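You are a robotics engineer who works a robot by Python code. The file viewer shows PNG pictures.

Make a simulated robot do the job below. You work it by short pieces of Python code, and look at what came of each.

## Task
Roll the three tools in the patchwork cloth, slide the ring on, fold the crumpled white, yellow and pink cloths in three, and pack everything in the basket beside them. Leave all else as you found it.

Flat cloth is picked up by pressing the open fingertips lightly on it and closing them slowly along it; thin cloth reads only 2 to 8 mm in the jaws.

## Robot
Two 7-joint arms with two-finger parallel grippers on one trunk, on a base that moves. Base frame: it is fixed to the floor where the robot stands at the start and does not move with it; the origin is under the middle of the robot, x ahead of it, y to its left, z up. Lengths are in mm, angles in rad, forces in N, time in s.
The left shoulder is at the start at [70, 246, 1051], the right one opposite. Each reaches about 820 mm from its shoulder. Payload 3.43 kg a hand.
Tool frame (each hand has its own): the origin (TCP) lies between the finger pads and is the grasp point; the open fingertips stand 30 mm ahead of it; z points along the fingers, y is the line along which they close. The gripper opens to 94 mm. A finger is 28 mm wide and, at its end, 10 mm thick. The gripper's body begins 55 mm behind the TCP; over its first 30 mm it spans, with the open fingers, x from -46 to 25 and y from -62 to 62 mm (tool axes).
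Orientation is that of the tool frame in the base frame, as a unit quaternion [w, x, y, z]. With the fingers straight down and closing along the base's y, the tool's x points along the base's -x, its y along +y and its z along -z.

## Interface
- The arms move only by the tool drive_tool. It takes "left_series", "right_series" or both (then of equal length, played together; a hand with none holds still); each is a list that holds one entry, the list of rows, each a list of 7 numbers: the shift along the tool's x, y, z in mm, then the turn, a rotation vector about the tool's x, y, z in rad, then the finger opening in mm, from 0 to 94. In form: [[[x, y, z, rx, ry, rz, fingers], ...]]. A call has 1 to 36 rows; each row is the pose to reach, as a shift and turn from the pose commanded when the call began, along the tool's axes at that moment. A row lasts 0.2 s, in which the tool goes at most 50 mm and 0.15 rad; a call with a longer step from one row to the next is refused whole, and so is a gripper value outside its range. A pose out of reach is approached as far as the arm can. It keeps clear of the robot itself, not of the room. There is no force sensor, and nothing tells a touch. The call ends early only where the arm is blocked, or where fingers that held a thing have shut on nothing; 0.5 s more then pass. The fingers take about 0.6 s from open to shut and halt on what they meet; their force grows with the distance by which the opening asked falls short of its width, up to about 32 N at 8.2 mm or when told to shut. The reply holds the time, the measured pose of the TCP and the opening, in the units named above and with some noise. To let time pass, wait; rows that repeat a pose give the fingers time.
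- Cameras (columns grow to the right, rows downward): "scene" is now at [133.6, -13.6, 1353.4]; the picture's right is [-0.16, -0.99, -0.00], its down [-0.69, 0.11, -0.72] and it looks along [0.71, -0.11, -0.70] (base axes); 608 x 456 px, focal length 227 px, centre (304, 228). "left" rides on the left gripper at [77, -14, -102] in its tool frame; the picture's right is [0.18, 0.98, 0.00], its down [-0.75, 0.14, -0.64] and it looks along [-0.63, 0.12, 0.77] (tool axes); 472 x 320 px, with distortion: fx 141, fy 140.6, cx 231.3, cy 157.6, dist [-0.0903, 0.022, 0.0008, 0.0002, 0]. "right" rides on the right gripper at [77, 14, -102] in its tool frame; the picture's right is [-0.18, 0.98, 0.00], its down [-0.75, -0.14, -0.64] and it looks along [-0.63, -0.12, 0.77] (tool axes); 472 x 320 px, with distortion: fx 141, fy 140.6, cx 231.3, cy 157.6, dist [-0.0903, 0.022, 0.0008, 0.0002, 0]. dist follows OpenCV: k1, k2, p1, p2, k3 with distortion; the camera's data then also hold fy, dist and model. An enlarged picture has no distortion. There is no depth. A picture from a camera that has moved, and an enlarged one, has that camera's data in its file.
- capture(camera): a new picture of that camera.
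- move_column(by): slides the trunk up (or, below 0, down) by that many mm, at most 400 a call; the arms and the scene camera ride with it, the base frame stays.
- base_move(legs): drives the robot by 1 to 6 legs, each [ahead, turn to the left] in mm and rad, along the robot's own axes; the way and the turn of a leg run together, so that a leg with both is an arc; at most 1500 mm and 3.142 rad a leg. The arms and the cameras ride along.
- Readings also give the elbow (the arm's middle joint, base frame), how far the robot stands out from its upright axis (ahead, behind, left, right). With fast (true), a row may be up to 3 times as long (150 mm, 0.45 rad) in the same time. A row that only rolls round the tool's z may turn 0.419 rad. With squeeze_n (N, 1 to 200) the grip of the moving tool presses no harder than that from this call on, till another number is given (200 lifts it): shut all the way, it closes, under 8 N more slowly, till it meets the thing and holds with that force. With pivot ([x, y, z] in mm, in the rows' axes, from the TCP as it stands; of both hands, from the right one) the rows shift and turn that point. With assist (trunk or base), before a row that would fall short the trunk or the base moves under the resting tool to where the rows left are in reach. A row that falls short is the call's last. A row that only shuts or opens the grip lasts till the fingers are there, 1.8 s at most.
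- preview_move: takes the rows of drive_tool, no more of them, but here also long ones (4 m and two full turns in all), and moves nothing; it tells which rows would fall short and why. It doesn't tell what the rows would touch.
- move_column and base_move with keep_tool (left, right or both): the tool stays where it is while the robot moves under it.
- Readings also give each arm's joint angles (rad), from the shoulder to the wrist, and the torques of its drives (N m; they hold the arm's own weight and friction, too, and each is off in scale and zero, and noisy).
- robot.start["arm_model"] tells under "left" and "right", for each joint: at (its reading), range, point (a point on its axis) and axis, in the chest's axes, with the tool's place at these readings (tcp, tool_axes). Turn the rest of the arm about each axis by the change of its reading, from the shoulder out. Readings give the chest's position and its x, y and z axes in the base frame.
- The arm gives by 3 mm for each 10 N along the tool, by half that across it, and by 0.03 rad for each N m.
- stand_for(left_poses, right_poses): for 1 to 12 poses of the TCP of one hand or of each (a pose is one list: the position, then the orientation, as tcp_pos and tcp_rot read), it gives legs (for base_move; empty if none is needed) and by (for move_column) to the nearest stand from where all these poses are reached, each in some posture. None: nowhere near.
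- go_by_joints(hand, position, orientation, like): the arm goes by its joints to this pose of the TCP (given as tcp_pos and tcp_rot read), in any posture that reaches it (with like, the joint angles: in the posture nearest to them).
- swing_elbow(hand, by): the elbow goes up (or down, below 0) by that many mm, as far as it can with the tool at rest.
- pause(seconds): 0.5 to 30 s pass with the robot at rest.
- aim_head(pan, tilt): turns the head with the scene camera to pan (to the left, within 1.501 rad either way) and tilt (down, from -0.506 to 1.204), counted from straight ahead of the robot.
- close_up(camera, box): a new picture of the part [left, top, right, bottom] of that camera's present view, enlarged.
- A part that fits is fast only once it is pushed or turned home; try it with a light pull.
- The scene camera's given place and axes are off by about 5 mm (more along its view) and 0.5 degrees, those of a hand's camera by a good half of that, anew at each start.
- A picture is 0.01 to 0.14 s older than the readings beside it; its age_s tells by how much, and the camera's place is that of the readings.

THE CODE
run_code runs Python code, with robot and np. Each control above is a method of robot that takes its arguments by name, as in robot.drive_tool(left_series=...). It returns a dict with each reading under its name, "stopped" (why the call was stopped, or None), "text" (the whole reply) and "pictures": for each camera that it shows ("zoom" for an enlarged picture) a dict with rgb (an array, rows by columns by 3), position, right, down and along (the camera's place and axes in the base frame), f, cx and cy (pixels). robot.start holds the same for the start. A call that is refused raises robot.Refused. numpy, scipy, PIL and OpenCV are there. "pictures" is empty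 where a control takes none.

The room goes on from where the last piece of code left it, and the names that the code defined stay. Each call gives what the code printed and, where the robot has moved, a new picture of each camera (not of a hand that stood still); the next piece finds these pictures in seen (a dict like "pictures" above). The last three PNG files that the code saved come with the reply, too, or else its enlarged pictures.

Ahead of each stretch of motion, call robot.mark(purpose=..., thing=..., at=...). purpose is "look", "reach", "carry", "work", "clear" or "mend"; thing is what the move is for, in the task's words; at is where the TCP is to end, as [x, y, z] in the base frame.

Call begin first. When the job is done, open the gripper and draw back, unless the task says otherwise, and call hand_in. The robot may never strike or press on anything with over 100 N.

Request:
begin()

```text
The code runs in /workdir/runs/start0.
clock: 0.0
left_tcp_pos: [573.6, 42.5, 947.2]
left_tcp_rot: [0.0, 0.0, 1.0, 0.0]
left_opening: 94.0
left_joint angles: [2.339, -0.098, 0.511, 1.196, 0.086, -1.422, 0.96]
left_joint torques: [16.87, 3.95, 3.2, -6.98, -0.02, -0.05, 0.06]
left_elbow: [294.0, 204.0, 1232.0]
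right_tcp_pos: [360.4, -223.0, 982.7]
right_tcp_rot: [-0.001, -0.003, 1.0, -0.002]
right_opening: 94.0
right_joint angles: [2.653, 1.082, 0.848, 2.285, -0.478, -1.829, 1.578]
right_joint torques: [8.86, -4.93, 5.84, -3.47, -0.08, 0.01, -0.03]
right_elbow: [160.0, -492.0, 1179.0]
trunk travel left (down, up): [-631.0, 209.0]
robot x, y, heading: [1.5, 2.1, -0.005]
stands out: [630.0, 270.0, 310.0, 570.0]
chest position: [0.2, -0.2, 1051.2]
chest axes: [[1.0, 0.0, -0.0002], [0.0, 1.0, 0.0002], [0.0002, -0.0002, 1.0]]
head pan, tilt: [-0.159, 0.771]
at 0 s; pictures: scene, right, left
```

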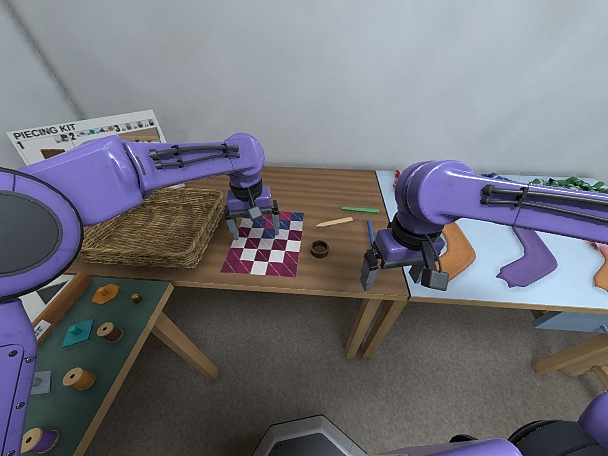

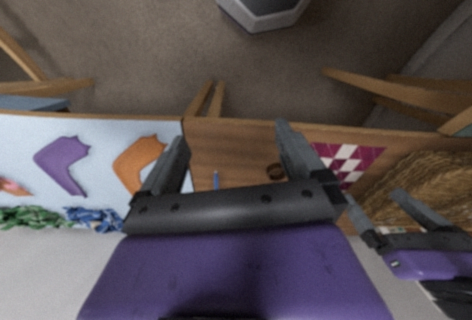

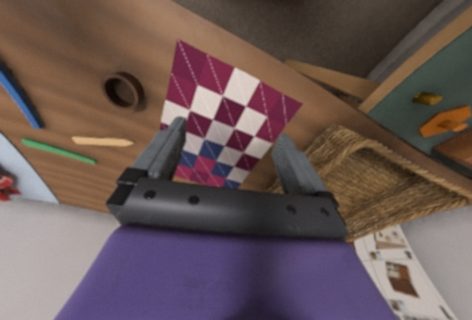

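```python
import pprint
print(robot.start.keys())
pprint.pprint(robot.start["arm_model"])
r=robot.close_up(camera="scene", box=[0,100,180,220])
r=robot.close_up(camera="scene", box=[200,170,400,320])
r=robot.close_up(camera="scene", box=[60,160,260,310])
```

```text
dict_keys(['stopped', 'text', 'clock', 'left_tcp_pos', 'left_tcp_rot', 'left_opening', 'left_joint angles', 'left_joint torques', 'left_elbow', 'right_tcp_pos', 'right_tcp_rot', 'right_opening', 'right_joint angles', 'right_joint torques', 'right_elbow', 'trunk travel left (down, up)', 'robot x, y, heading', 'stands out', 'chest position', 'chest axes', 'head pan, tilt', 'pictures', 'arm_model'])
{'left': {'at': [2.33874,
                 -0.09721,
                 0.51191,
                 1.19555,
                 0.08622,
                 -1.42209,
                 0.95941],
          'axis': [[0.0, -1.0, 0.0002],
                   [-0.6947, 0.0001, 0.7193],
                   [-0.7159, 0.097, -0.6915],
                   [0.4013, 0.8676, -0.2937],
                   [-0.794, 0.4893, 0.3607],
                   [-0.7092, -0.4972, 0.4998],
                   [-0.0006, 0.0002, 1.0]],
          'point': [[69.8, 177.2, 0.0],
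                    [69.8, 246.5, 0.0],
                    [132.0, 238.0, 60.1],
                    [294.1, 203.9, 180.7],
                    [392.6, 154.2, 168.3],
                    [573.2, 42.9, 86.3],
                    [573.2, 42.9, 31.3]],
          'range': [[-1.15192, 2.96706],
                    [-0.40143, 2.56563],
                    [-2.56563, 2.56563],
                    [0.03491, 2.51327],
                    [-2.86234, 2.86234],
                    [-2.86234, 2.86234],
                    [-3.00197, 3.00197]],
          'slides': [False, False, False, False, False, False, False],
          'tcp': [573.3, 42.8, -103.7],
          'tool_axes': [[-1.0, -0.0003, -0.0006],
                        [-0.0003, 1.0, -0.0002],
                        [0.0006, -0.0002, -1.0]]},
 'right': {'at': [2.65307,
                  1.08263,
                  0.8491,
                  2.28411,
                  -0.47805,
                  -1.82893,
                  1.57778],
           'axis': [[0.0, -1.0, 0.0002],
                    [0.8831, -0.0001, -0.4692],
                    [0.2201, -0.8831, 0.4143],
                    [-0.3891, 0.31, 0.8675],
                    [0.5324, 0.8442, -0.0629],
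                    [0.8649, 0.0096, -0.5019],
                    [-0.0019, -0.0037, -1.0]],
           'point': [[69.8, -176.9, 0.1],
                     [69.8, -246.1, 0.1],
                     [89.0, -322.8, 36.1],
                     [160.1, -491.4, 128.3],
                     [239.4, -414.0, 136.2],
                     [360.5, -222.0, 121.8],
                     [360.3, -222.2, 66.8]],
           'range': [[-1.15192, 2.96706],
                     [-0.40143, 2.56563],
                     [-2.56563, 2.56563],
                     [0.03491, 2.51327],
                     [-2.86234, 2.86234],
                     [-2.86234, 2.86234],
                     [-3.00197, 3.00197]],
           'slides': [False, False, False, False, False, False, False],
           'tcp': [360.1, -222.7, -68.2],
           'tool_axes': [[-1.0, -0.0063, 0.0019],
                         [-0.0063, 1.0, -0.0037],
                         [-0.0019, -0.0037, -1.0]]}}
at 0 s; pictures: 002_zoom.png, 003_zoom.png, 004_zoom.png
```

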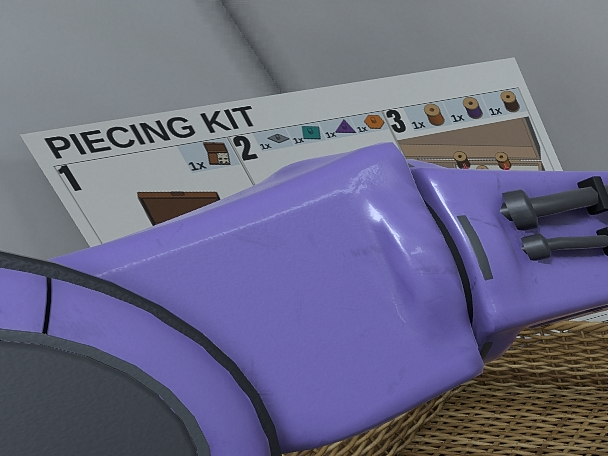

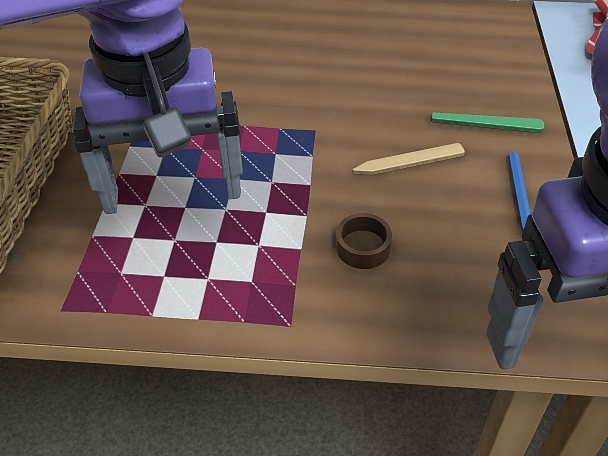

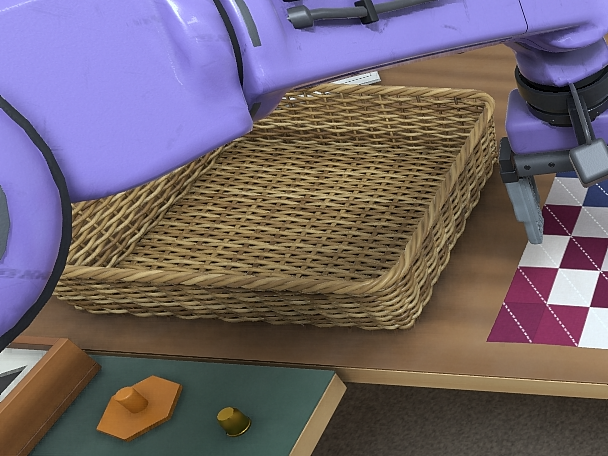

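```python
r=robot.close_up(camera="scene", box=[408,150,608,300])
r=robot.close_up(camera="left", box=[272,90,472,290])
r=robot.close_up(camera="right", box=[0,80,200,260])
```

```text
at 0 s; pictures: 005_zoom.png, 006_zoom.png, 007_zoom.png
```

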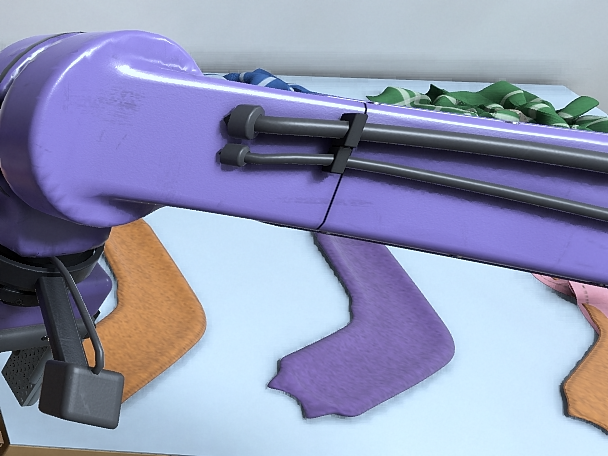

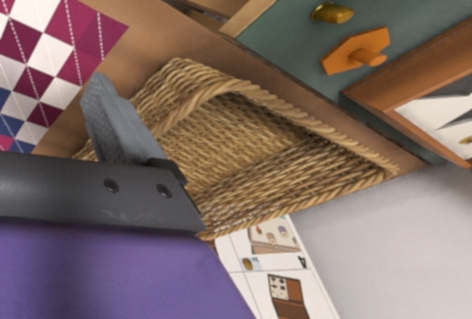

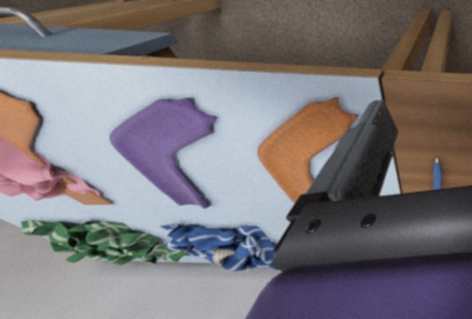

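```python
robot.mark(purpose="look", thing="crumpled white, yellow and pink cloths", at=[360,-223,983])
r=robot.aim_head(pan=-1.1, tilt=0.6)
print(r['text'])
```

```text
clock: 1.6
left_tcp_pos: [573.5, 42.5, 947.2]
left_tcp_rot: [0.0, 0.0, 1.0, 0.0]
left_opening: 94.0
left_joint angles: [2.339, -0.098, 0.511, 1.196, 0.086, -1.422, 0.96]
left_joint torques: [17.16, 3.88, 2.83, -7.16, -0.06, -0.06, 0.14]
left_elbow: [294.0, 204.0, 1232.0]
right_tcp_pos: [360.4, -223.0, 982.8]
right_tcp_rot: [-0.001, -0.003, 1.0, -0.002]
right_opening: 94.0
right_joint angles: [2.653, 1.082, 0.848, 2.285, -0.478, -1.829, 1.578]
right_joint torques: [8.88, -5.03, 5.92, -3.27, -0.07, -0.01, -0.03]
right_elbow: [160.0, -492.0, 1179.0]
trunk travel left (down, up): [-631.0, 209.0]
robot x, y, heading: [1.5, 2.1, -0.005]
stands out: [630.0, 270.0, 310.0, 570.0]
chest position: [0.1, -0.2, 1051.2]
chest axes: [[1.0, 0.0, -0.0001], [0.0, 1.0, 0.0001], [0.0001, -0.0001, 1.0]]
head pan, tilt: [-1.1, 0.6]
at 2 s; pictures: scene
```

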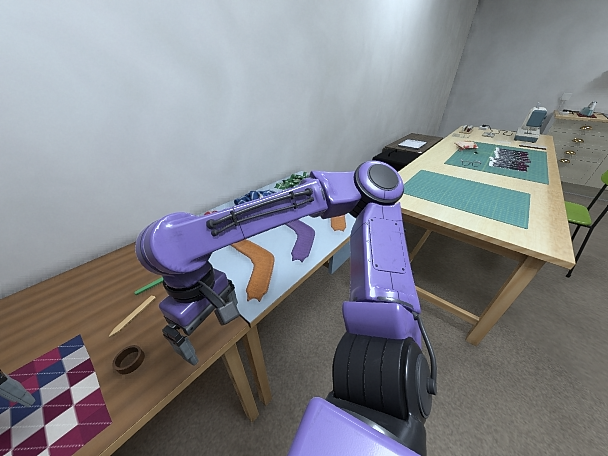

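```python
r=robot.close_up(camera="scene", box=[260,130,420,250])
r=robot.close_up(camera="scene", box=[400,90,608,246])
r=robot.close_up(camera="right", box=[0,110,110,250])
```

```text
at 2 s; pictures: 010_zoom.png, 011_zoom.png, 012_zoom.png
```

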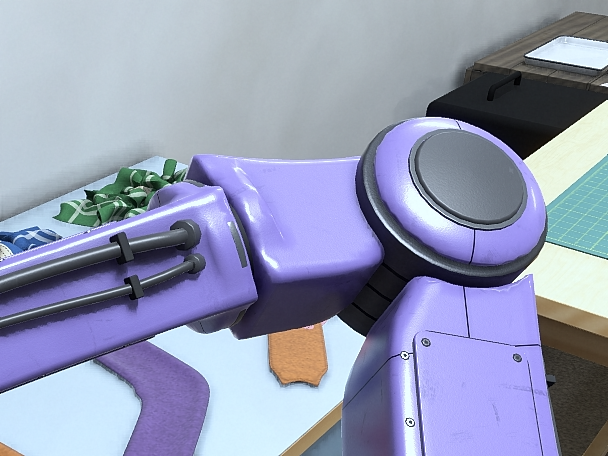

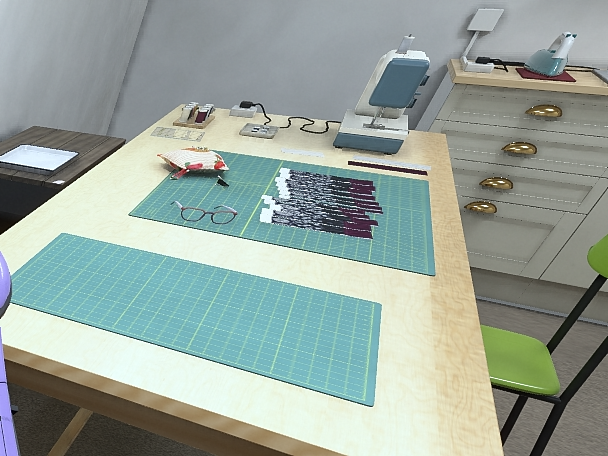

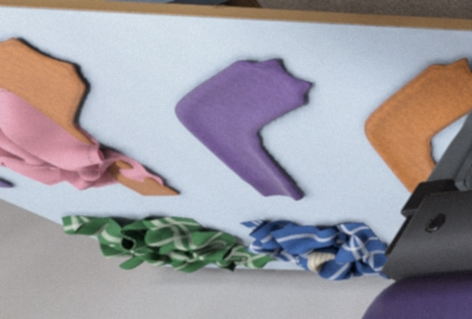

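```python
robot.mark(purpose="look", thing="crumpled white, yellow and pink cloths", at=[573,42,947])
r=robot.aim_head(pan=0.95, tilt=0.65)
print(r['text'])
```

```text
clock: 4.0
left_tcp_pos: [573.6, 42.5, 947.2]
left_tcp_rot: [0.0, 0.0, 1.0, 0.0]
left_opening: 94.0
left_joint angles: [2.339, -0.098, 0.511, 1.196, 0.086, -1.422, 0.96]
left_joint torques: [16.51, 4.14, 3.11, -7.4, -0.06, -0.08, 0.09]
left_elbow: [294.0, 204.0, 1232.0]
right_tcp_pos: [360.4, -223.0, 982.8]
right_tcp_rot: [-0.001, -0.003, 1.0, -0.002]
right_opening: 94.0
right_joint angles: [2.653, 1.082, 0.848, 2.285, -0.478, -1.829, 1.578]
right_joint torques: [8.9, -5.39, 6.1, -3.53, -0.1, -0.02, 0.02]
right_elbow: [160.0, -492.0, 1179.0]
trunk travel left (down, up): [-631.0, 209.0]
robot x, y, heading: [1.5, 2.1, -0.005]
stands out: [630.0, 270.0, 310.0, 570.0]
chest position: [0.1, -0.1, 1051.2]
chest axes: [[1.0, 0.0, -0.0001], [0.0, 1.0, 0.0001], [0.0001, -0.0001, 1.0]]
head pan, tilt: [0.949, 0.648]
at 4 s; pictures: scene
```

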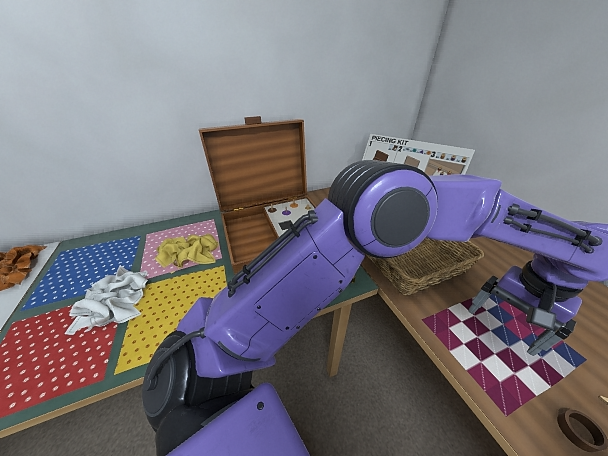

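```python
r=robot.close_up(camera="scene", box=[0,200,280,410])
r=robot.close_up(camera="scene", box=[50,250,170,340])
r=robot.close_up(camera="scene", box=[135,215,245,297])
```

```text
at 4 s; pictures: 015_zoom.png, 016_zoom.png, 017_zoom.png
```

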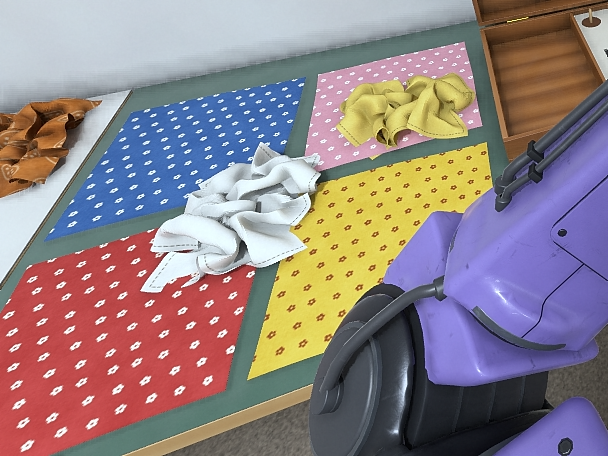

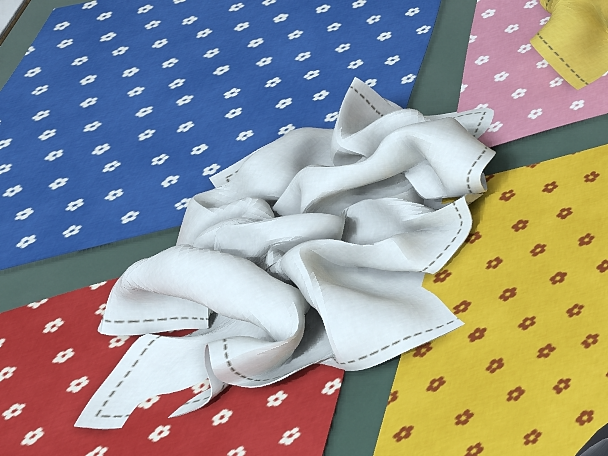

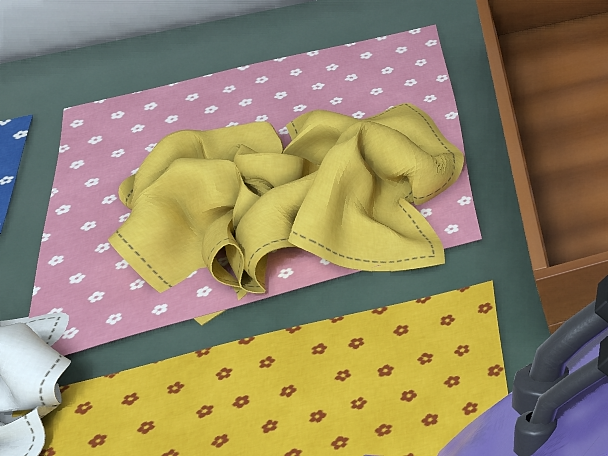

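```python
S1=seen['scene']
robot.mark(purpose="look", thing="crumpled cloths and room to work", at=[573,42,947])
r=robot.aim_head(pan=1.5, tilt=0.6)
print({k:v for k,v in S1.items() if k!='rgb'})
```

```text
{'position': array([ 102.3,   72.7, 1364.2]), 'right': array([ 8.133e-01, -5.819e-01, -2.000e-04]), 'down': array([-0.3513, -0.4908, -0.7973]), 'along': array([ 0.4639,  0.6485, -0.6036]), 'f': 227.0, 'cx': 304.0, 'cy': 228.0, 'age_s': 0.037}
at 5 s; pictures: scene
```

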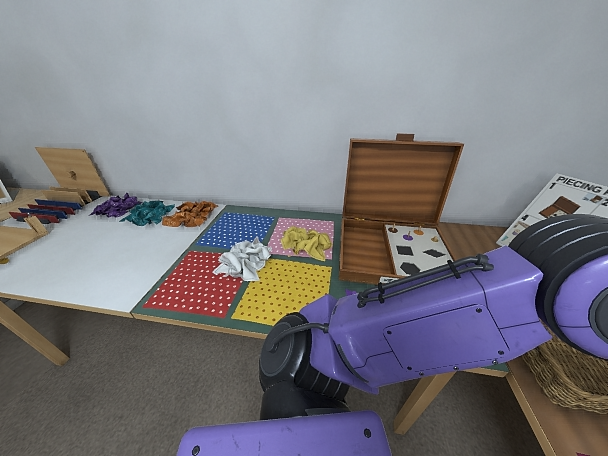

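```python
import cv2, numpy as np
from PIL import Image, ImageDraw
from scipy.spatial.transform import Rotation as Rot, Slerp
np.set_printoptions(precision=1, suppress=True, linewidth=160)
S2=seen['scene']
P0=robot.start['pictures']
for k in P0: print(k,{a:(b if a!='rgb' else b.shape) for a,b in P0[k].items()})
def KD(p):
    K=np.array([[p['f'],0,p['cx']],[0,p.get('fy',p['f']),p['cy']],[0,0,1.]])
    D=np.array(p.get('dist',[0,0,0,0,0]),float) if p.get('dist') is not None else np.zeros(5)
    return K,D
def Rc(p): return np.array([p['right'],p['down'],p['along']],float).T
def ray(p,u,v):
    K,D=KD(p)
    x=cv2.undistortPointsIter(np.array([[[u,v]]],float),K,D,None,None,(cv2.TERM_CRITERIA_COUNT|cv2.TERM_CRITERIA_EPS,100,1e-9))[0,0]
    d=Rc(p)@np.array([x[0],x[1],1.]); return d/np.linalg.norm(d)
def hit(p,u,v,z):
    d=ray(p,u,v); o=np.array(p['position'],float); return o+d*(z-o[2])/d[2]
def tri(*obs):
    A=np.zeros((3,3));b=np.zeros(3)
    for p,u,v in obs:
        d=ray(p,u,v);M=np.eye(3)-np.outer(d,d);A+=M;b+=M@np.array(p['position'],float)
    X=np.linalg.solve(A,b)
    e=[np.linalg.norm(np.cross(X-np.array(p['position']),ray(p,u,v))) for p,u,v in obs]
    return X,np.array(e)
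def proj(p,X):
    X=np.atleast_2d(np.array(X,float)); K,D=KD(p)
    c=(X-np.array(p['position']))@Rc(p)
    z=np.where(c[:,2]>1e-3,c[:,2],np.nan)
    x=c[:,0]/z;y=c[:,1]/z;r2=x*x+y*y
    k=1+D[0]*r2+D[1]*r2**2+D[4]*r2**3
    xd=x*k+2*D[2]*x*y+D[3]*(r2+2*x*x);yd=y*k+D[2]*(r2+2*y*y)+2*D[3]*x*y
    return np.c_[K[0,0]*xd+K[0,2],K[1,1]*yd+K[1,2]]
sc,lc,rc=P0['scene'],P0['left'],P0['right']
print(tri((sc,220.4,272),(lc,304,104),(rc,386,148)))
print(tri((sc,295.7,277.2),(lc,179,39)))
print(tri((sc,220.4,272),(lc,304,104)))
print(tri((sc,200+354/3.04,170+172/3.04),(lc,133,143)))
print(tri((sc,200+431/3.04,170+118/3.04),(lc,96,162)))
```

```text
scene {'position': array([ 133.6,  -13.6, 1353.4]), 'right': array([-0.2, -1. , -0. ]), 'down': array([-0.7,  0.1, -0.7]), 'along': array([ 0.7, -0.1, -0.7]), 'f': 227.0, 'cx': 304.0, 'cy': 228.0, 'age_s': 0.038, 'rgb': (456, 608, 3)}
right {'position': array([ 284. , -208.7, 1084. ]), 'right': array([ 0.2,  1. , -0. ]), 'down': array([ 0.8, -0.1,  0.6]), 'along': array([ 0.6, -0.1, -0.8]), 'f': 141.0, 'cx': 231.3, 'cy': 157.6, 'fy': 140.6, 'dist': array([-0.1,  0. ,  0. ,  0. ,  0. ]), 'model': 'radial', 'age_s': 0.046, 'rgb': (320, 472, 3)}
left {'position': array([ 496.2,   28.1, 1049.4]), 'right': array([-0.2,  1. ,  0. ]), 'down': array([0.8, 0.1, 0.6]), 'along': array([ 0.6,  0.1, -0.8]), 'f': 141.0, 'cx': 231.3, 'cy': 157.6, 'fy': 140.6, 'dist': array([-0.1,  0. ,  0. ,  0. ,  0. ]), 'model': 'radial', 'age_s': 0.02, 'rgb': (320, 472, 3)}
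(array([555.2, 168.2, 799. ]), array([2.3, 4.6, 3.9]))
(array([500.6, -47.4, 797.6]), array([1.1, 1.1]))
(array([551.5, 167.6, 803.5]), array([2.7, 2.7]))
(array([ 691.7, -147.5,  806.5]), array([2.3, 2.3]))
(array([ 769.3, -260.3,  807. ]), array([1., 1.]))
at 5 s; pictures: none, as the robot has not moved
```

```python
def ortho(p,x0,x1,y0,y1,z,s=2.0,grid=50,name=None,pts=None):
    # top view: up = +x, left = +y
    H=int((x1-x0)*s);W=int((y1-y0)*s)
    xs=x1-(np.arange(H)+.5)/s; ys=y1-(np.arange(W)+.5)/s
    Y,X=np.meshgrid(ys,xs)
    Pn=np.c_[X.ravel(),Y.ravel(),np.full(X.size,z)]
    out=np.zeros((H,W,3),np.uint8)
    for q in (p if isinstance(p,list) else [p]):
        uv=proj(q,Pn); uv=np.nan_to_num(uv,nan=-1e4).clip(-1e4,1e4).astype(np.float32)
        im=cv2.remap(np.ascontiguousarray(q['rgb']),uv[:,0].reshape(H,W),uv[:,1].reshape(H,W),cv2.INTER_CUBIC)
        h,w=q['rgb'].shape[:2]
        ok=((uv[:,0]>1)&(uv[:,0]<w-2)&(uv[:,1]>1)&(uv[:,1]<h-2)).reshape(H,W)
        out[ok]=im[ok]
    raw=out.copy()
    im=Image.fromarray(out);d=ImageDraw.Draw(im,'RGBA')
    if grid:
        for x in np.arange(np.ceil(x0/grid)*grid,x1,grid):
            v=(x1-x)*s; d.line([(0,v),(W,v)],fill=(0,255,255,70)); d.text((2,v+1),str(int(x)),fill=(255,255,0,255))
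        for y in np.arange(np.ceil(y0/grid)*grid,y1,grid):
            u=(y1-y)*s; d.line([(u,0),(u,H)],fill=(0,255,255,70)); d.text((u+2,1),str(int(y)),fill=(255,255,0,255))
    if pts is not None:
        for q in pts:
            u=(y1-q[1])*s;v=(x1-q[0])*s; d.ellipse([u-3,v-3,u+3,v+3],outline=(0,255,0,255))
    if name: im.save(name)
    return raw
ortho(sc,300,1100,-1300,800,800,s=0.6,grid=100,name='o1.png')
ortho(S2,-1300,900,200,1300,800,s=0.5,grid=100,name='o2.png')
ortho(S1,-500,900,-100,1300,800,s=0.6,grid=100,name='o3.png')
```

```text
at 5 s; pictures: o1.png, o2.png, o3.png
```

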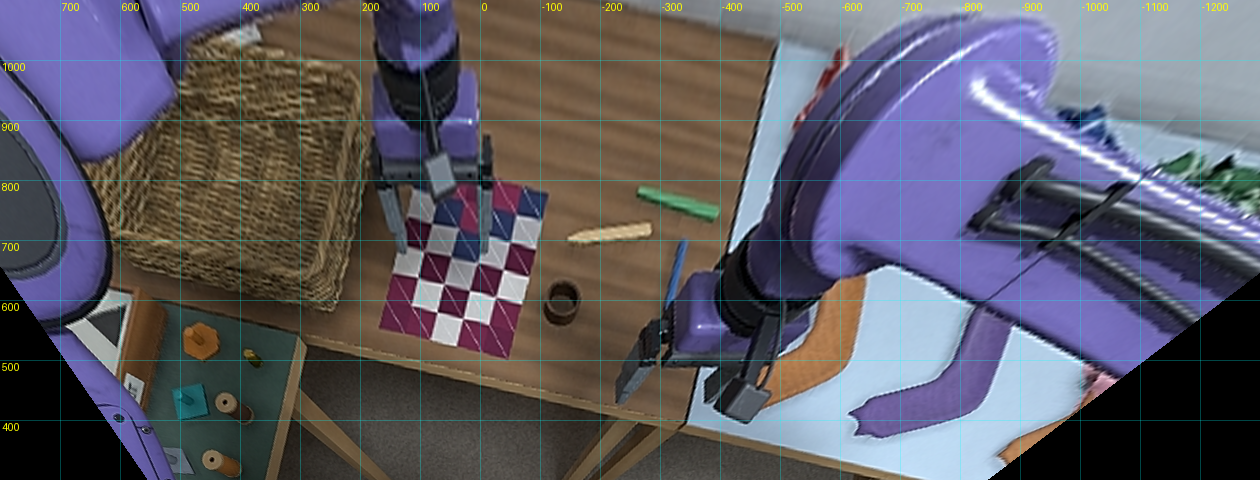

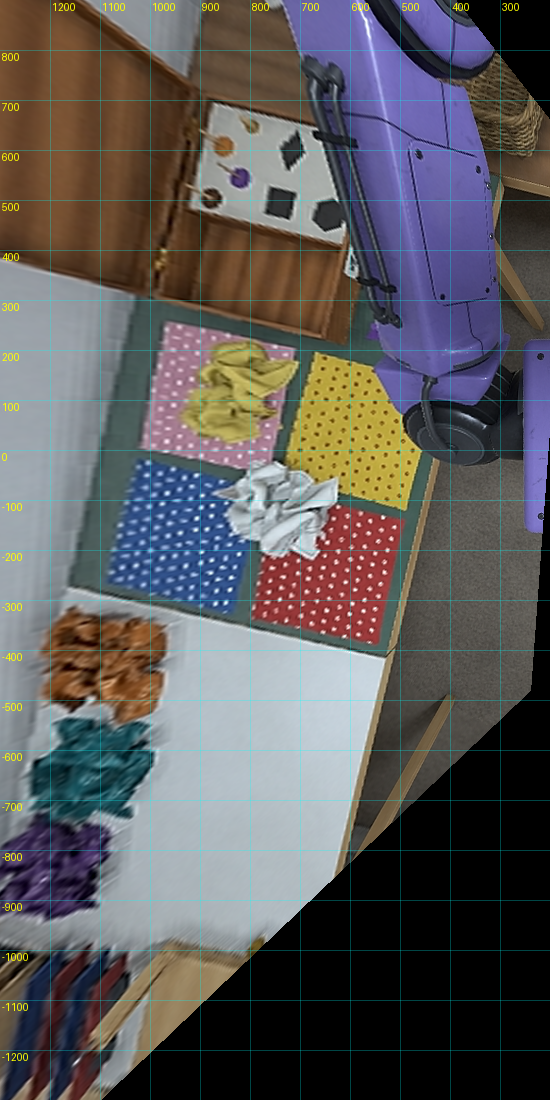

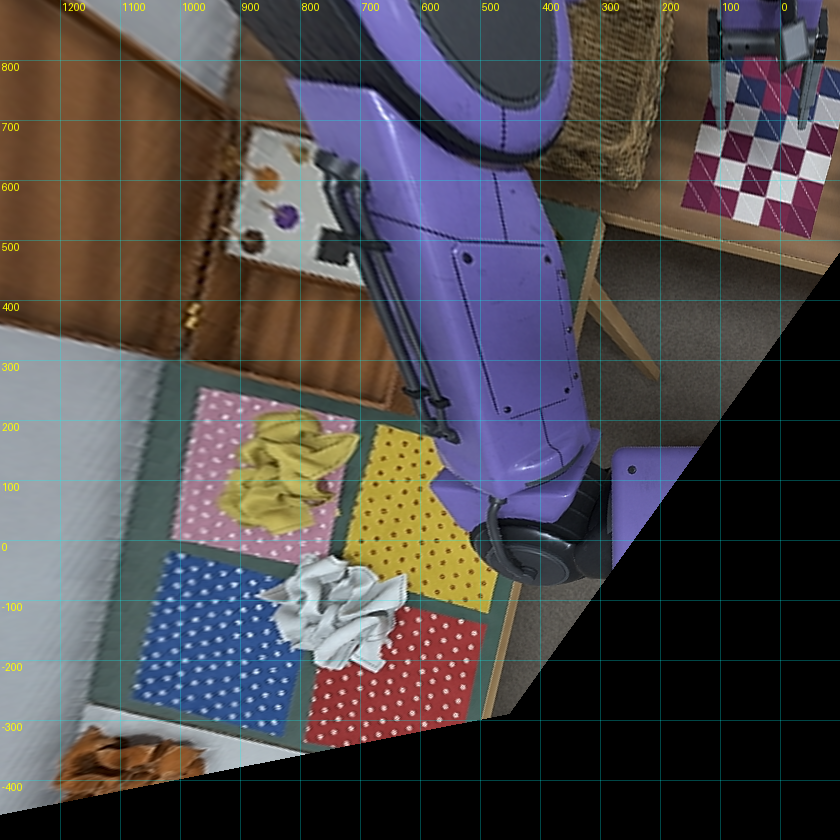

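```python
for n,(p,u,v,z) in dict(foot_green=(sc,213,377,0),foot_wood=(sc,352,357,0),foot_blue=(sc,370,357,0),
   e1=(sc,173,281,800),e2=(sc,410,295,800),e3=(sc,377,170,800),g1=(sc,75,447,800),g2=(S2,131,313,800),g3=(S2,508,372,800),foot_green2=(S2,400,433,0),foot_white=(S2,62,364,0)).items():
    print(n,hit(p,u,v,z))
print('base front',tri((sc,322,415),(rc,251,31)),tri((sc,272,427),(rc,293,23)))
am=robot.start['arm_model']
for h in ['left','right']:
    pt=np.array(am[h]['point']); print(h,np.linalg.norm(pt[3]-pt[1]),np.linalg.norm(pt[5]-pt[3]),np.linalg.norm(np.array(am[h]['tcp'])-pt[5]))
print([m for m in dir(robot) if not m.startswith('_')])
import os; print(os.listdir('.'), os.cpu_count())
```

```text
foot_green [503.3 397.8   0. ]
foot_wood [ 479.8 -331.4    0. ]
foot_blue [ 464.4 -427.3    0. ]
e1 [542. 295. 800.]
e2 [ 395.5 -343.5  800. ]
e3 [1029.1 -507.7  800. ]
g1 [214.5 380.7 800. ]
g2 [-408.6  524.7  800. ]
g3 [542.5 299.6 800. ]
foot_green2 [521.  386.3   0. ]
foot_white [-1271.2   817.4     0. ]
base front (array([ 242. , -104.7,  222.9]), array([4.6, 4.6])) (array([240.5,  91. , 216.1]), array([1.4, 1.4]))
left 291.1661724857474 335.7516492885776 190.00005263157166
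right 291.13814590328076 335.8255052851108 190.00171051861614
['Refused', 'start']
['o3.png', 'now.json', '.link', '.new', '.mark', '.shown', 'o1.png', 'printed.txt', 'o2.png', 'pics'] 2
at 5 s; pictures: none, as the robot has not moved
```

```python
LIB=r'''
TH=np.radians(-13.5)
RW=Rot.from_euler('z',TH).as_matrix()   # room -> base
def toW(p): return RW.T@np.array(p,float)
def toB(p): return RW@np.array(p,float)
def q2R(q): return Rot.from_quat([q[1],q[2],q[3],q[0]]).as_matrix()
def R2q(R):
    q=Rot.from_matrix(R).as_quat(); return [float(q[3]),float(q[0]),float(q[1]),float(q[2])]
def W(p):
    q=dict(p)
    for k in ['position','right','down','along']: q[k]=RW.T@np.array(p[k],float)
    return q
ST={}
CMD={}
def upd(r,sync=False):
    ST.update({k:v for k,v in r.items() if k not in('pictures','text')})
    if sync:
        for h in ['left','right']:
            p,R=meas(h); CMD[h]=[p,R,CMD[h][2] if h in CMD else ST[h+'_opening']]
def meas(h): return toW(ST[h+'_tcp_pos']),RW.T@q2R(ST[h+'_tcp_rot'])
def show():
    b=ST['robot x, y, heading']
    print('t',ST['clock'],'stopped',ST.get('stopped'),'base',toW([b[0],b[1],0])[:2],round(np.degrees(b[2]-TH),1),'chest z',ST['chest position'][2])
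    for h in ['left','right']:
        p,R=meas(h)
        print(h,p,'err',p-CMD[h][0],'aerr %.3f'%Rot.from_matrix(CMD[h][1].T@R).magnitude(),'open',ST[h+'_opening'],'q',np.round(ST[h+'_joint angles'],2).tolist(),'elb',toW(ST[h+'_elbow']).round())
def mark(purpose,thing,at): robot.mark(purpose=purpose,thing=thing,at=[float(x) for x in toB(at)])
def zoom(cam,box):
    r=robot.close_up(camera=cam,box=[int(round(b)) for b in box]); return W(r['pictures']['zoom'])
def cap(cam):
    r=robot.capture(camera=cam); return W(r['pictures'][cam])
def zoomat(cam,P,half,pic=None):
    p=pic or cap(cam); h,w=p['rgb'].shape[:2]
    u,v=proj(p,P)[0]; hw=half; hh=half*h/w
    u=np.clip(u,hw,w-hw); v=np.clip(v,hh,h-hh)
    return zoom(cam,[u-hw,v-hh,u+hw,v+hh])
def Rz(a): return Rot.from_euler('z',np.radians(a)).as_matrix()
def Ry(a): return Rot.from_euler('y',np.radians(a)).as_matrix()
def Rx(a): return Rot.from_euler('x',np.radians(a)).as_matrix()
RD=np.diag([-1.,1,-1])
def down(yaw): return Rz(yaw)@RD
'''
exec(LIB); open('lib1.py','w').write(LIB)
upd(robot.start,True)
mark('reach','three tools',[560,-170,983])
r=robot.base_move(legs=[[210,-0.231]])
print(r['text'])
r=robot.aim_head(pan=0.0,tilt=0.98)
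upd(r,True); show()
```

```text
clock: 7.4
left_tcp_pos: [778.6, -113.5, 946.8]
left_tcp_rot: [0.0, 0.114, 0.993, 0.0]
left_opening: 94.0
left_joint angles: [2.337, -0.098, 0.511, 1.192, 0.087, -1.424, 0.96]
left_joint torques: [16.48, 4.18, 2.96, -7.64, 0.01, -0.14, 0.08]
left_elbow: [542.0, 107.0, 1231.0]
right_tcp_pos: [510.1, -323.6, 982.2]
right_tcp_rot: [-0.002, 0.111, 0.994, -0.002]
right_opening: 94.0
right_joint angles: [2.653, 1.084, 0.848, 2.285, -0.478, -1.829, 1.578]
right_joint torques: [8.79, -5.42, 6.16, -3.77, -0.15, 0.05, -0.09]
right_elbow: [253.0, -539.0, 1179.0]
trunk travel left (down, up): [-631.0, 209.0]
robot x, y, heading: [212.4, -25.9, -0.23]
stands out: [640.0, 270.0, 310.0, 570.0]
chest position: [210.2, -24.5, 1051.1]
chest axes: [[0.9737, -0.2277, -0.001], [0.2277, 0.9737, 0.0003], [0.001, -0.0005, 1.0]]
head pan, tilt: [1.497, 0.6]
t 9.4 stopped None base [212.7  24.4] 0.3 chest z 1051.2
left [782.9  71.3 947.4] err [0. 0. 0.] aerr 0.000 open 94.0 q [2.34, -0.1, 0.51, 1.19, 0.09, -1.42, 0.96] elb [ 502.  231. 1232.]
right [ 570.7 -195.6  982.6] err [0. 0. 0.] aerr 0.000 open 94.0 q [2.65, 1.08, 0.85, 2.28, -0.48, -1.83, 1.58] elb [ 372. -465. 1179.]
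at 9 s; pictures: scene, right, left
```

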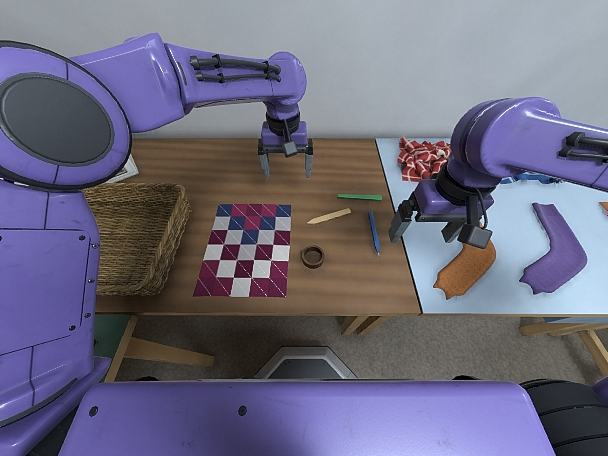

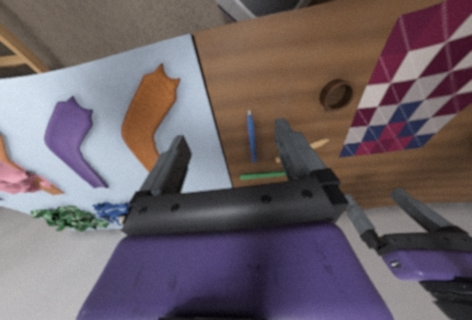

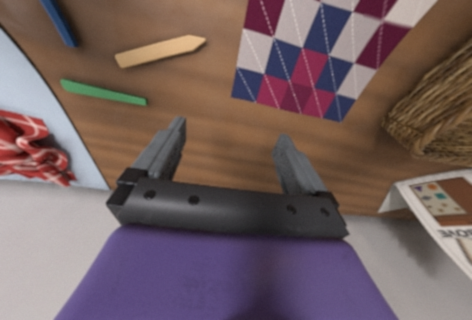

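```python
A_sc=W(seen['scene']);A_l=W(seen['left']);A_r=W(seen['right'])
Z1=zoom('scene',[290,185,392,261])
Z2=zoom('scene',[180,195,330,307])
Z3=zoom('left',[30,0,230,135])
print({k:v for k,v in Z1.items() if k!='rgb'})
```

```text
{'position': array([ 332.3,   26.2, 1337. ]), 'right': array([ 0., -1., -0.]), 'down': array([-0.8, -0. , -0.6]), 'along': array([ 0.6,  0. , -0.8]), 'f': 1353.4, 'cx': 83.5, 'cy': 257.8, 'age_s': 0.023}
at 9 s; pictures: 023_zoom.png, 024_zoom.png, 025_zoom.png
```

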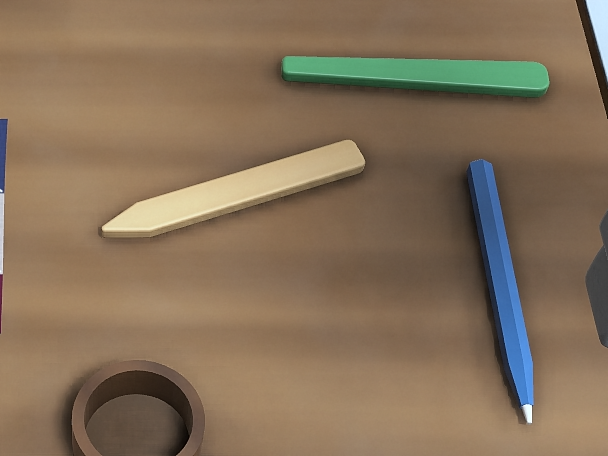

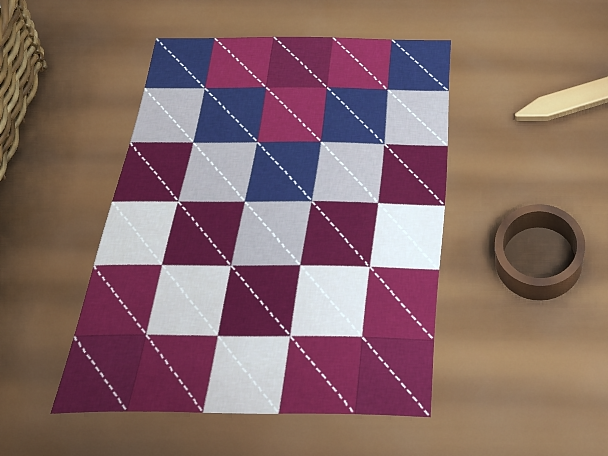

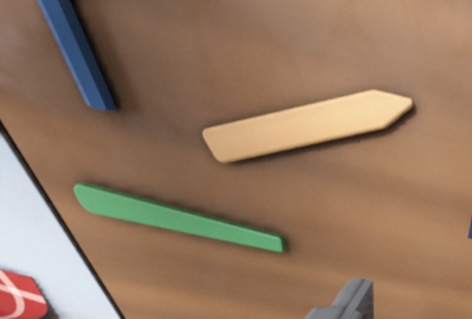

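```python
Z4=zoom('scene',[283,235,343,280])
Z5=zoom('right',[220,60,400,182])
Z6=zoom('left',[200,0,400,135])
```

```text
at 9 s; pictures: 026_zoom.png, 027_zoom.png, 028_zoom.png
```

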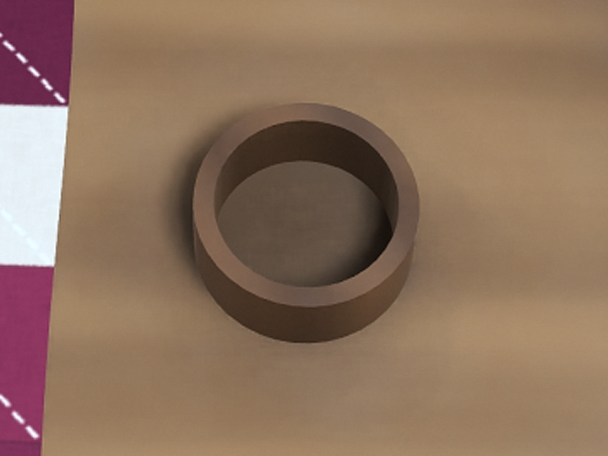

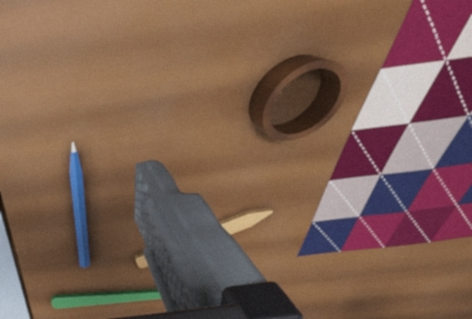

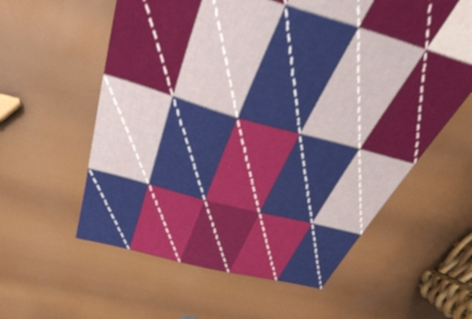

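```python
T=dict(
 wood_tip=[(Z1,102,230),(Z3,412,100),(Z5,272,211)],
 green_thin=[(Z1,283,63),(Z3,282,245)],
 green_thick=[(Z1,548,75),(Z3,76,193),(Z5,52,302)],
 wood_end=[(Z1,360,151),(Z3,208,148),(Z5,136,262)],
 pen_tip=[(Z1,529,421),(Z5,73,142)],
 pen_end=[(Z1,480,161),(Z3,99,109),(Z5,84,268)],
 c_fr=[(Z2,451,41),(Z6,76,237),(Z5,298,255)],
 c_fl=[(Z2,156,38),(Z6,321,290)],
 g1=[(Z2,447,145),(Z6,104,74),(Z5,332,179)],
 g2=[(Z2,325,89),(Z6,205,199)],
 g3=[(Z2,258,142),(Z6,300,132)],
 g4=[(Z2,376,203),(Z5,384,173)],
)
for k,o in T.items():
    X,e=tri(*o); print(k,X,e,[hit(*a,801)[:2] for a in o])
print('near corners',hit(Z2,51,413,801),hit(Z2,430,416,801))
for z in (822,825,828):
    print(z,[hit(Z4,*a,z) for a in [(193,205),(420,205),(215,205),(399,205),(306,103),(306,306)]], hit(Z4,306,342,800))
print('wood w',hit(Z1,245,171,806),hit(Z1,255,198,806),hit(Z1,255,206,800))
print('green w',hit(Z1,415,58,806),hit(Z1,415,80,806),hit(Z1,415,89,800),hit(Z1,535,62,806),hit(Z1,535,88,806))
print('pen w',hit(Z1,488,280,805),hit(Z1,515,278,805))
```

```text
wood_tip [704.4  20.  806.8] [0.3 1.5 1.7] [array([708.1,  19.8]), array([703.3,  20.2]), array([710.5,  23.4])]
green_thin [808.6 -73.8 809. ] [0.5 0.5] [array([816.4, -75.8]), array([811.7, -77.7])]
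green_thick [ 798.  -208.6  809.9] [2.4 0.4 2. ] [array([ 808.9, -214.1]), array([ 801., -218.]), array([ 804.9, -208.7])]
wood_end [ 752.2 -108.9  806.5] [0.8 0.8 1.3] [array([ 757.6, -110.1]), array([ 753.7, -113.5]), array([ 755.6, -107.4])]
pen_tip [ 603.  -165.2  809.7] [0.9 0.9] [array([ 606.5, -168.5]), array([ 607.4, -164.5])]
pen_end [ 744.2 -165.7  810.9] [0.4 0.9 1.1] [array([ 751.6, -169.5]), array([ 745.2, -173.8]), array([ 754.7, -165.4])]
c_fr [777.4  69.1 799.5] [1.  1.  0.2] [array([776.6,  68.1]), array([776.8,  70. ]), array([775.6,  67.6])]
c_fl [778.1 291.3 803. ] [1.6 1.6] [array([778.1, 290.8]), array([779.8, 295.1])]
g1 [682.6  67.9 801.5] [0.7 1.  0.3] [array([683. ,  67.3]), array([682.2,  68.9]), array([683.1,  68.1])]
g2 [732.2 158.7 799.9] [0.6 0.6] [array([731. , 157.8]), array([732.2, 158.9])]
g3 [684.  199.8 803. ] [1.2 1.2] [array([684.7, 199.3]), array([684.1, 202.3])]
g4 [665.8 113.8 791.7] [21.1 21.1] [array([636.4, 112.9]), array([684.7, 112.4])]
near corners [494.7 290.7 801. ] [494.5  69.6 801. ]
822 [array([594.8,  33. , 822. ]), array([595.2, -23.7, 822. ]), array([594.9,  27.5, 822. ]), array([595.2, -18.4, 822. ]), array([624.2,   4.3, 822. ]), array([567.7,   5.2, 822. ])] [567.9   4.5 800. ]
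825 [array([593.3,  32.9, 825. ]), array([593.7, -23.4, 825. ]), array([593.4,  27.5, 825. ]), array([593.7, -18.2, 825. ]), array([622.5,   4.4, 825. ]), array([566.3,   5.3, 825. ])] [567.9   4.5 800. ]
828 [array([591.8,  32.9, 828. ]), array([592.2, -23.1, 828. ]), array([591.8,  27.5, 828. ]), array([592.1, -17.9, 828. ]), array([620.8,   4.6, 828. ]), array([564.9,   5.4, 828. ])] [567.9   4.5 800. ]
wood w [740.6 -50.7 806. ] [724.1 -54.6 806. ] [723.7 -55.2 800. ]
green w [ 815.8 -144.3  806. ] [ 800.6 -142.3  806. ] [ 799.7 -143.4  800. ] [ 813.5 -206.7  806. ] [ 795.6 -203.5  806. ]
pen w [ 677.9 -160.8  805. ] [ 679.1 -173.6  805. ]
at 9 s; pictures: none, as the robot has not moved
```

```python
LIB2=r'''
def seg(p,R=None,o=None,v=40,w=0.13,n=None): return dict(p=None if p is None else np.array(p,float),R=R,o=o,v=v,w=w,n=n)
def path(h,segs,blend=2.0,start=None):
    p,R,o=start or CMD[h]; K=20
    Ps=[p];Qs=[Rot.from_matrix(R).as_quat()];Os=[o]
    for s in segs:
        p1=p if s['p'] is None else s['p']; R1=R if s['R'] is None else s['R']; o1=o if s['o'] is None else s['o']
        rv=Rot.from_matrix(R.T@R1).as_rotvec()
        n=max(np.linalg.norm(p1-p)/s['v'],np.linalg.norm(rv)/s['w'],abs(o1-o)/30.,s['n'] or 0,0.05)
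        m=max(1,int(np.ceil(n*K)))
        for t in np.arange(1,m+1)/m:
            Ps.append(p+(p1-p)*t); q=Rot.from_matrix(R@Rot.from_rotvec(rv*t).as_matrix()).as_quat()
            Qs.append(q if q@Qs[-1]>0 else -q); Os.append(o+(o1-o)*t)
        p,R,o=p1,R1,o1
    A=np.c_[np.array(Ps),np.array(Qs),np.array(Os)]
    k=max(1,int(blend*K))
    A=np.r_[np.repeat(A[:1],k-1,0),A,np.repeat(A[-1:],k-1,0)]
    A=np.array([np.convolve(A[:,i],np.ones(k)/k,'valid') for i in range(8)]).T
    N=max(1,int(np.ceil((len(A)-1)/K)))
    idx=np.round(np.arange(1,N+1)/N*(len(A)-1)).astype(int)
    return [(a[:3],Rot.from_quat(a[3:7]).as_matrix(),float(np.clip(round(a[7],2),0,94))) for a in A[idx]]
def hold(h,n,start=None): return [tuple(start or CMD[h])]*n
def rel(h,rows):
    p0,R0,_=CMD[h]
    return [[[*map(float,R0.T@(p-p0)),*map(float,Rot.from_matrix(R0.T@R).as_rotvec()),float(o)] for p,R,o in rows]]
def pad(L,R):
    if L and R:
        n=max(len(L),len(R)); L=list(L)+[L[-1]]*(n-len(L)); R=list(R)+[R[-1]]*(n-len(R))
    return L,R
LAST={}
def go(left=None,right=None,quiet=False,**kw):
    left,right=pad(left,right); n=len(left or right)
    nc=int(np.ceil(n/36)); step=int(np.ceil(n/nc))
    for i in range(0,n,step):
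        a={}
        for h,rows in (('left',left),('right',right)):
            if rows: a[h+'_series']=rel(h,rows[i:i+step])
        r=robot.drive_tool(**a,**kw); upd(r); LAST['r']=r
        for c,p in r['pictures'].items(): LAST[c]=W(p)
        extra=[l for l in r['text'].split('\n') if not any(l.startswith(k) for k in ('clock','left_','right_','trunk travel','robot x','stands','chest','head'))]
        for h,rows in (('left',left),('right',right)):
            if rows: CMD[h]=list(rows[i:i+step][-1])
        if extra: print('NOTE',extra)
        if r['stopped']:
            for h,rows in (('left',left),('right',right)):
                if rows: p,R=meas(h); CMD[h]=[p,R,CMD[h][2]]
            show(); raise RuntimeError('stopped: '+str(r['stopped']))
    if not quiet: show()
    return r
def pv(left=None,right=None,**kw):
    left,right=pad(left,right); n=len(left or right); k=int(np.ceil(n/36)); a={}
    for h,rows in (('left',left),('right',right)):
        if rows: a[h+'_series']=rel(h,rows[::-1][::k][::-1])
    r=robot.preview_move(**a,**kw); print(r['text']); return r
def grip(h,o,sq=None,quiet=False):
    kw={} if sq is None else dict(squeeze_n=sq)
    hs=['left','right'] if h=='both' else [h]
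    return go(**{x:[(CMD[x][0],CMD[x][1],o)] for x in hs},quiet=quiet,**kw)
'''
exec(LIB2); open('lib2.py','w').write(LIB2)
L=path('left',[seg([729,-45,880],down(-69.7),45)])
pv(left=L)
mark('reach','wooden tool',[729,-45,880])
go(left=L)
ZL=zoom('left',[130,60,340,202])
ZS=zoomat('scene',[729,-45,830],55)
```

```text
every row is in reach
NOTE ["left joints allow a turn about the tool's z of: [4.014, -0.873]"]
t 12.2 stopped None base [212.7  24.4] 0.3 chest z 1051.0
left [729.5 -45.5 880.4] err [ 0.5 -0.5  0.4] aerr 0.006 open 46.0 q [2.14, -0.2, 0.8, 1.18, -0.23, -1.36, 0.09] elb [ 524.  194. 1185.]
right [ 570.7 -195.8  982.6] err [-0.1 -0.2  0. ] aerr 0.000 open 94.0 q [2.65, 1.08, 0.85, 2.28, -0.48, -1.83, 1.58] elb [ 372. -465. 1179.]
at 12 s; pictures: scene, left, 031_zoom.png, 033_zoom.png
```

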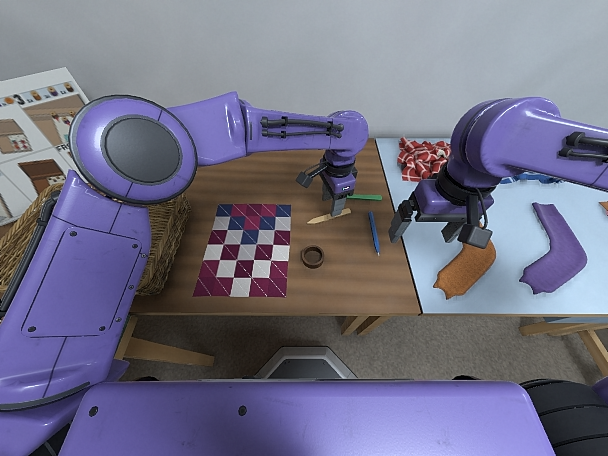

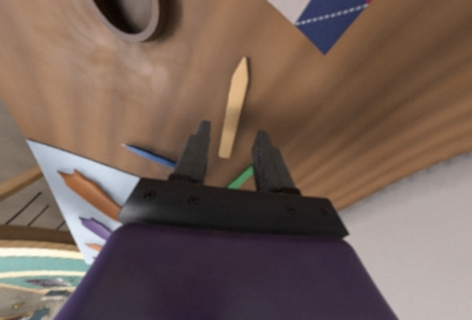

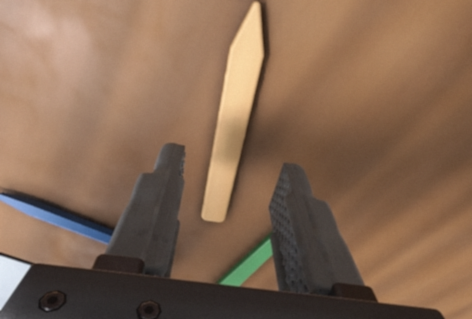

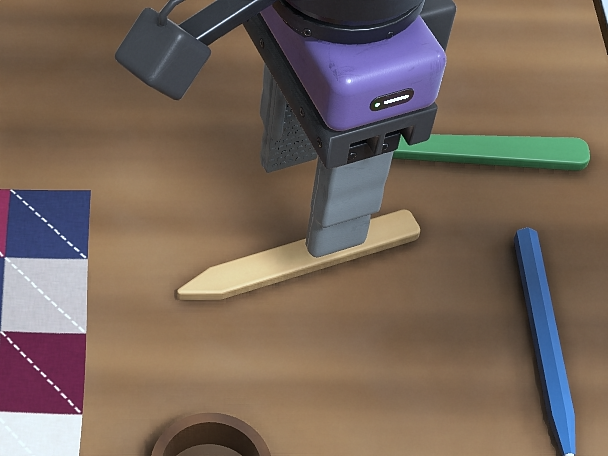

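```python
def finger_pts(h,pose=None,o=None):
    p,R=pose or meas(h); o=ST[h+'_opening'] if o is None else o
    out=[]
    for s in (1,-1):
        out.append(np.array([p+R@np.array([x,s*(o/2+y),30]) for x,y in [(-14,0),(14,0),(14,10),(-14,10)]]))
    return out
def overlay(pic,polys=(),pts=(),name='ov.png',sc=2):
    im=Image.fromarray(pic['rgb']); im=im.resize((im.width*sc,im.height*sc),Image.BICUBIC); d=ImageDraw.Draw(im)
    for P in polys:
        uv=(proj(pic,P)+0.0)*sc
        if np.isfinite(uv).all(): d.line([tuple(a) for a in uv]+[tuple(uv[0])],fill=(0,255,0),width=1)
    for P in pts:
        u,v=proj(pic,P)[0]*sc
        if np.isfinite(u): d.ellipse([u-3,v-3,u+3,v+3],outline=(255,0,0))
    im.save(name)
overlay(ZL,finger_pts('left'),[[705,20,806],[753,-110,806]],'ov1.png')
overlay(ZS,finger_pts('left'),[[705,20,806],[753,-110,806]],'ov2.png')
print(hit(ZL,256,2,806),hit(ZL,212,221,806))
```

```text
[705.6  21.6 806. ] [ 754.3 -110.   806. ]
at 12 s; pictures: ov1.png, ov2.png
```

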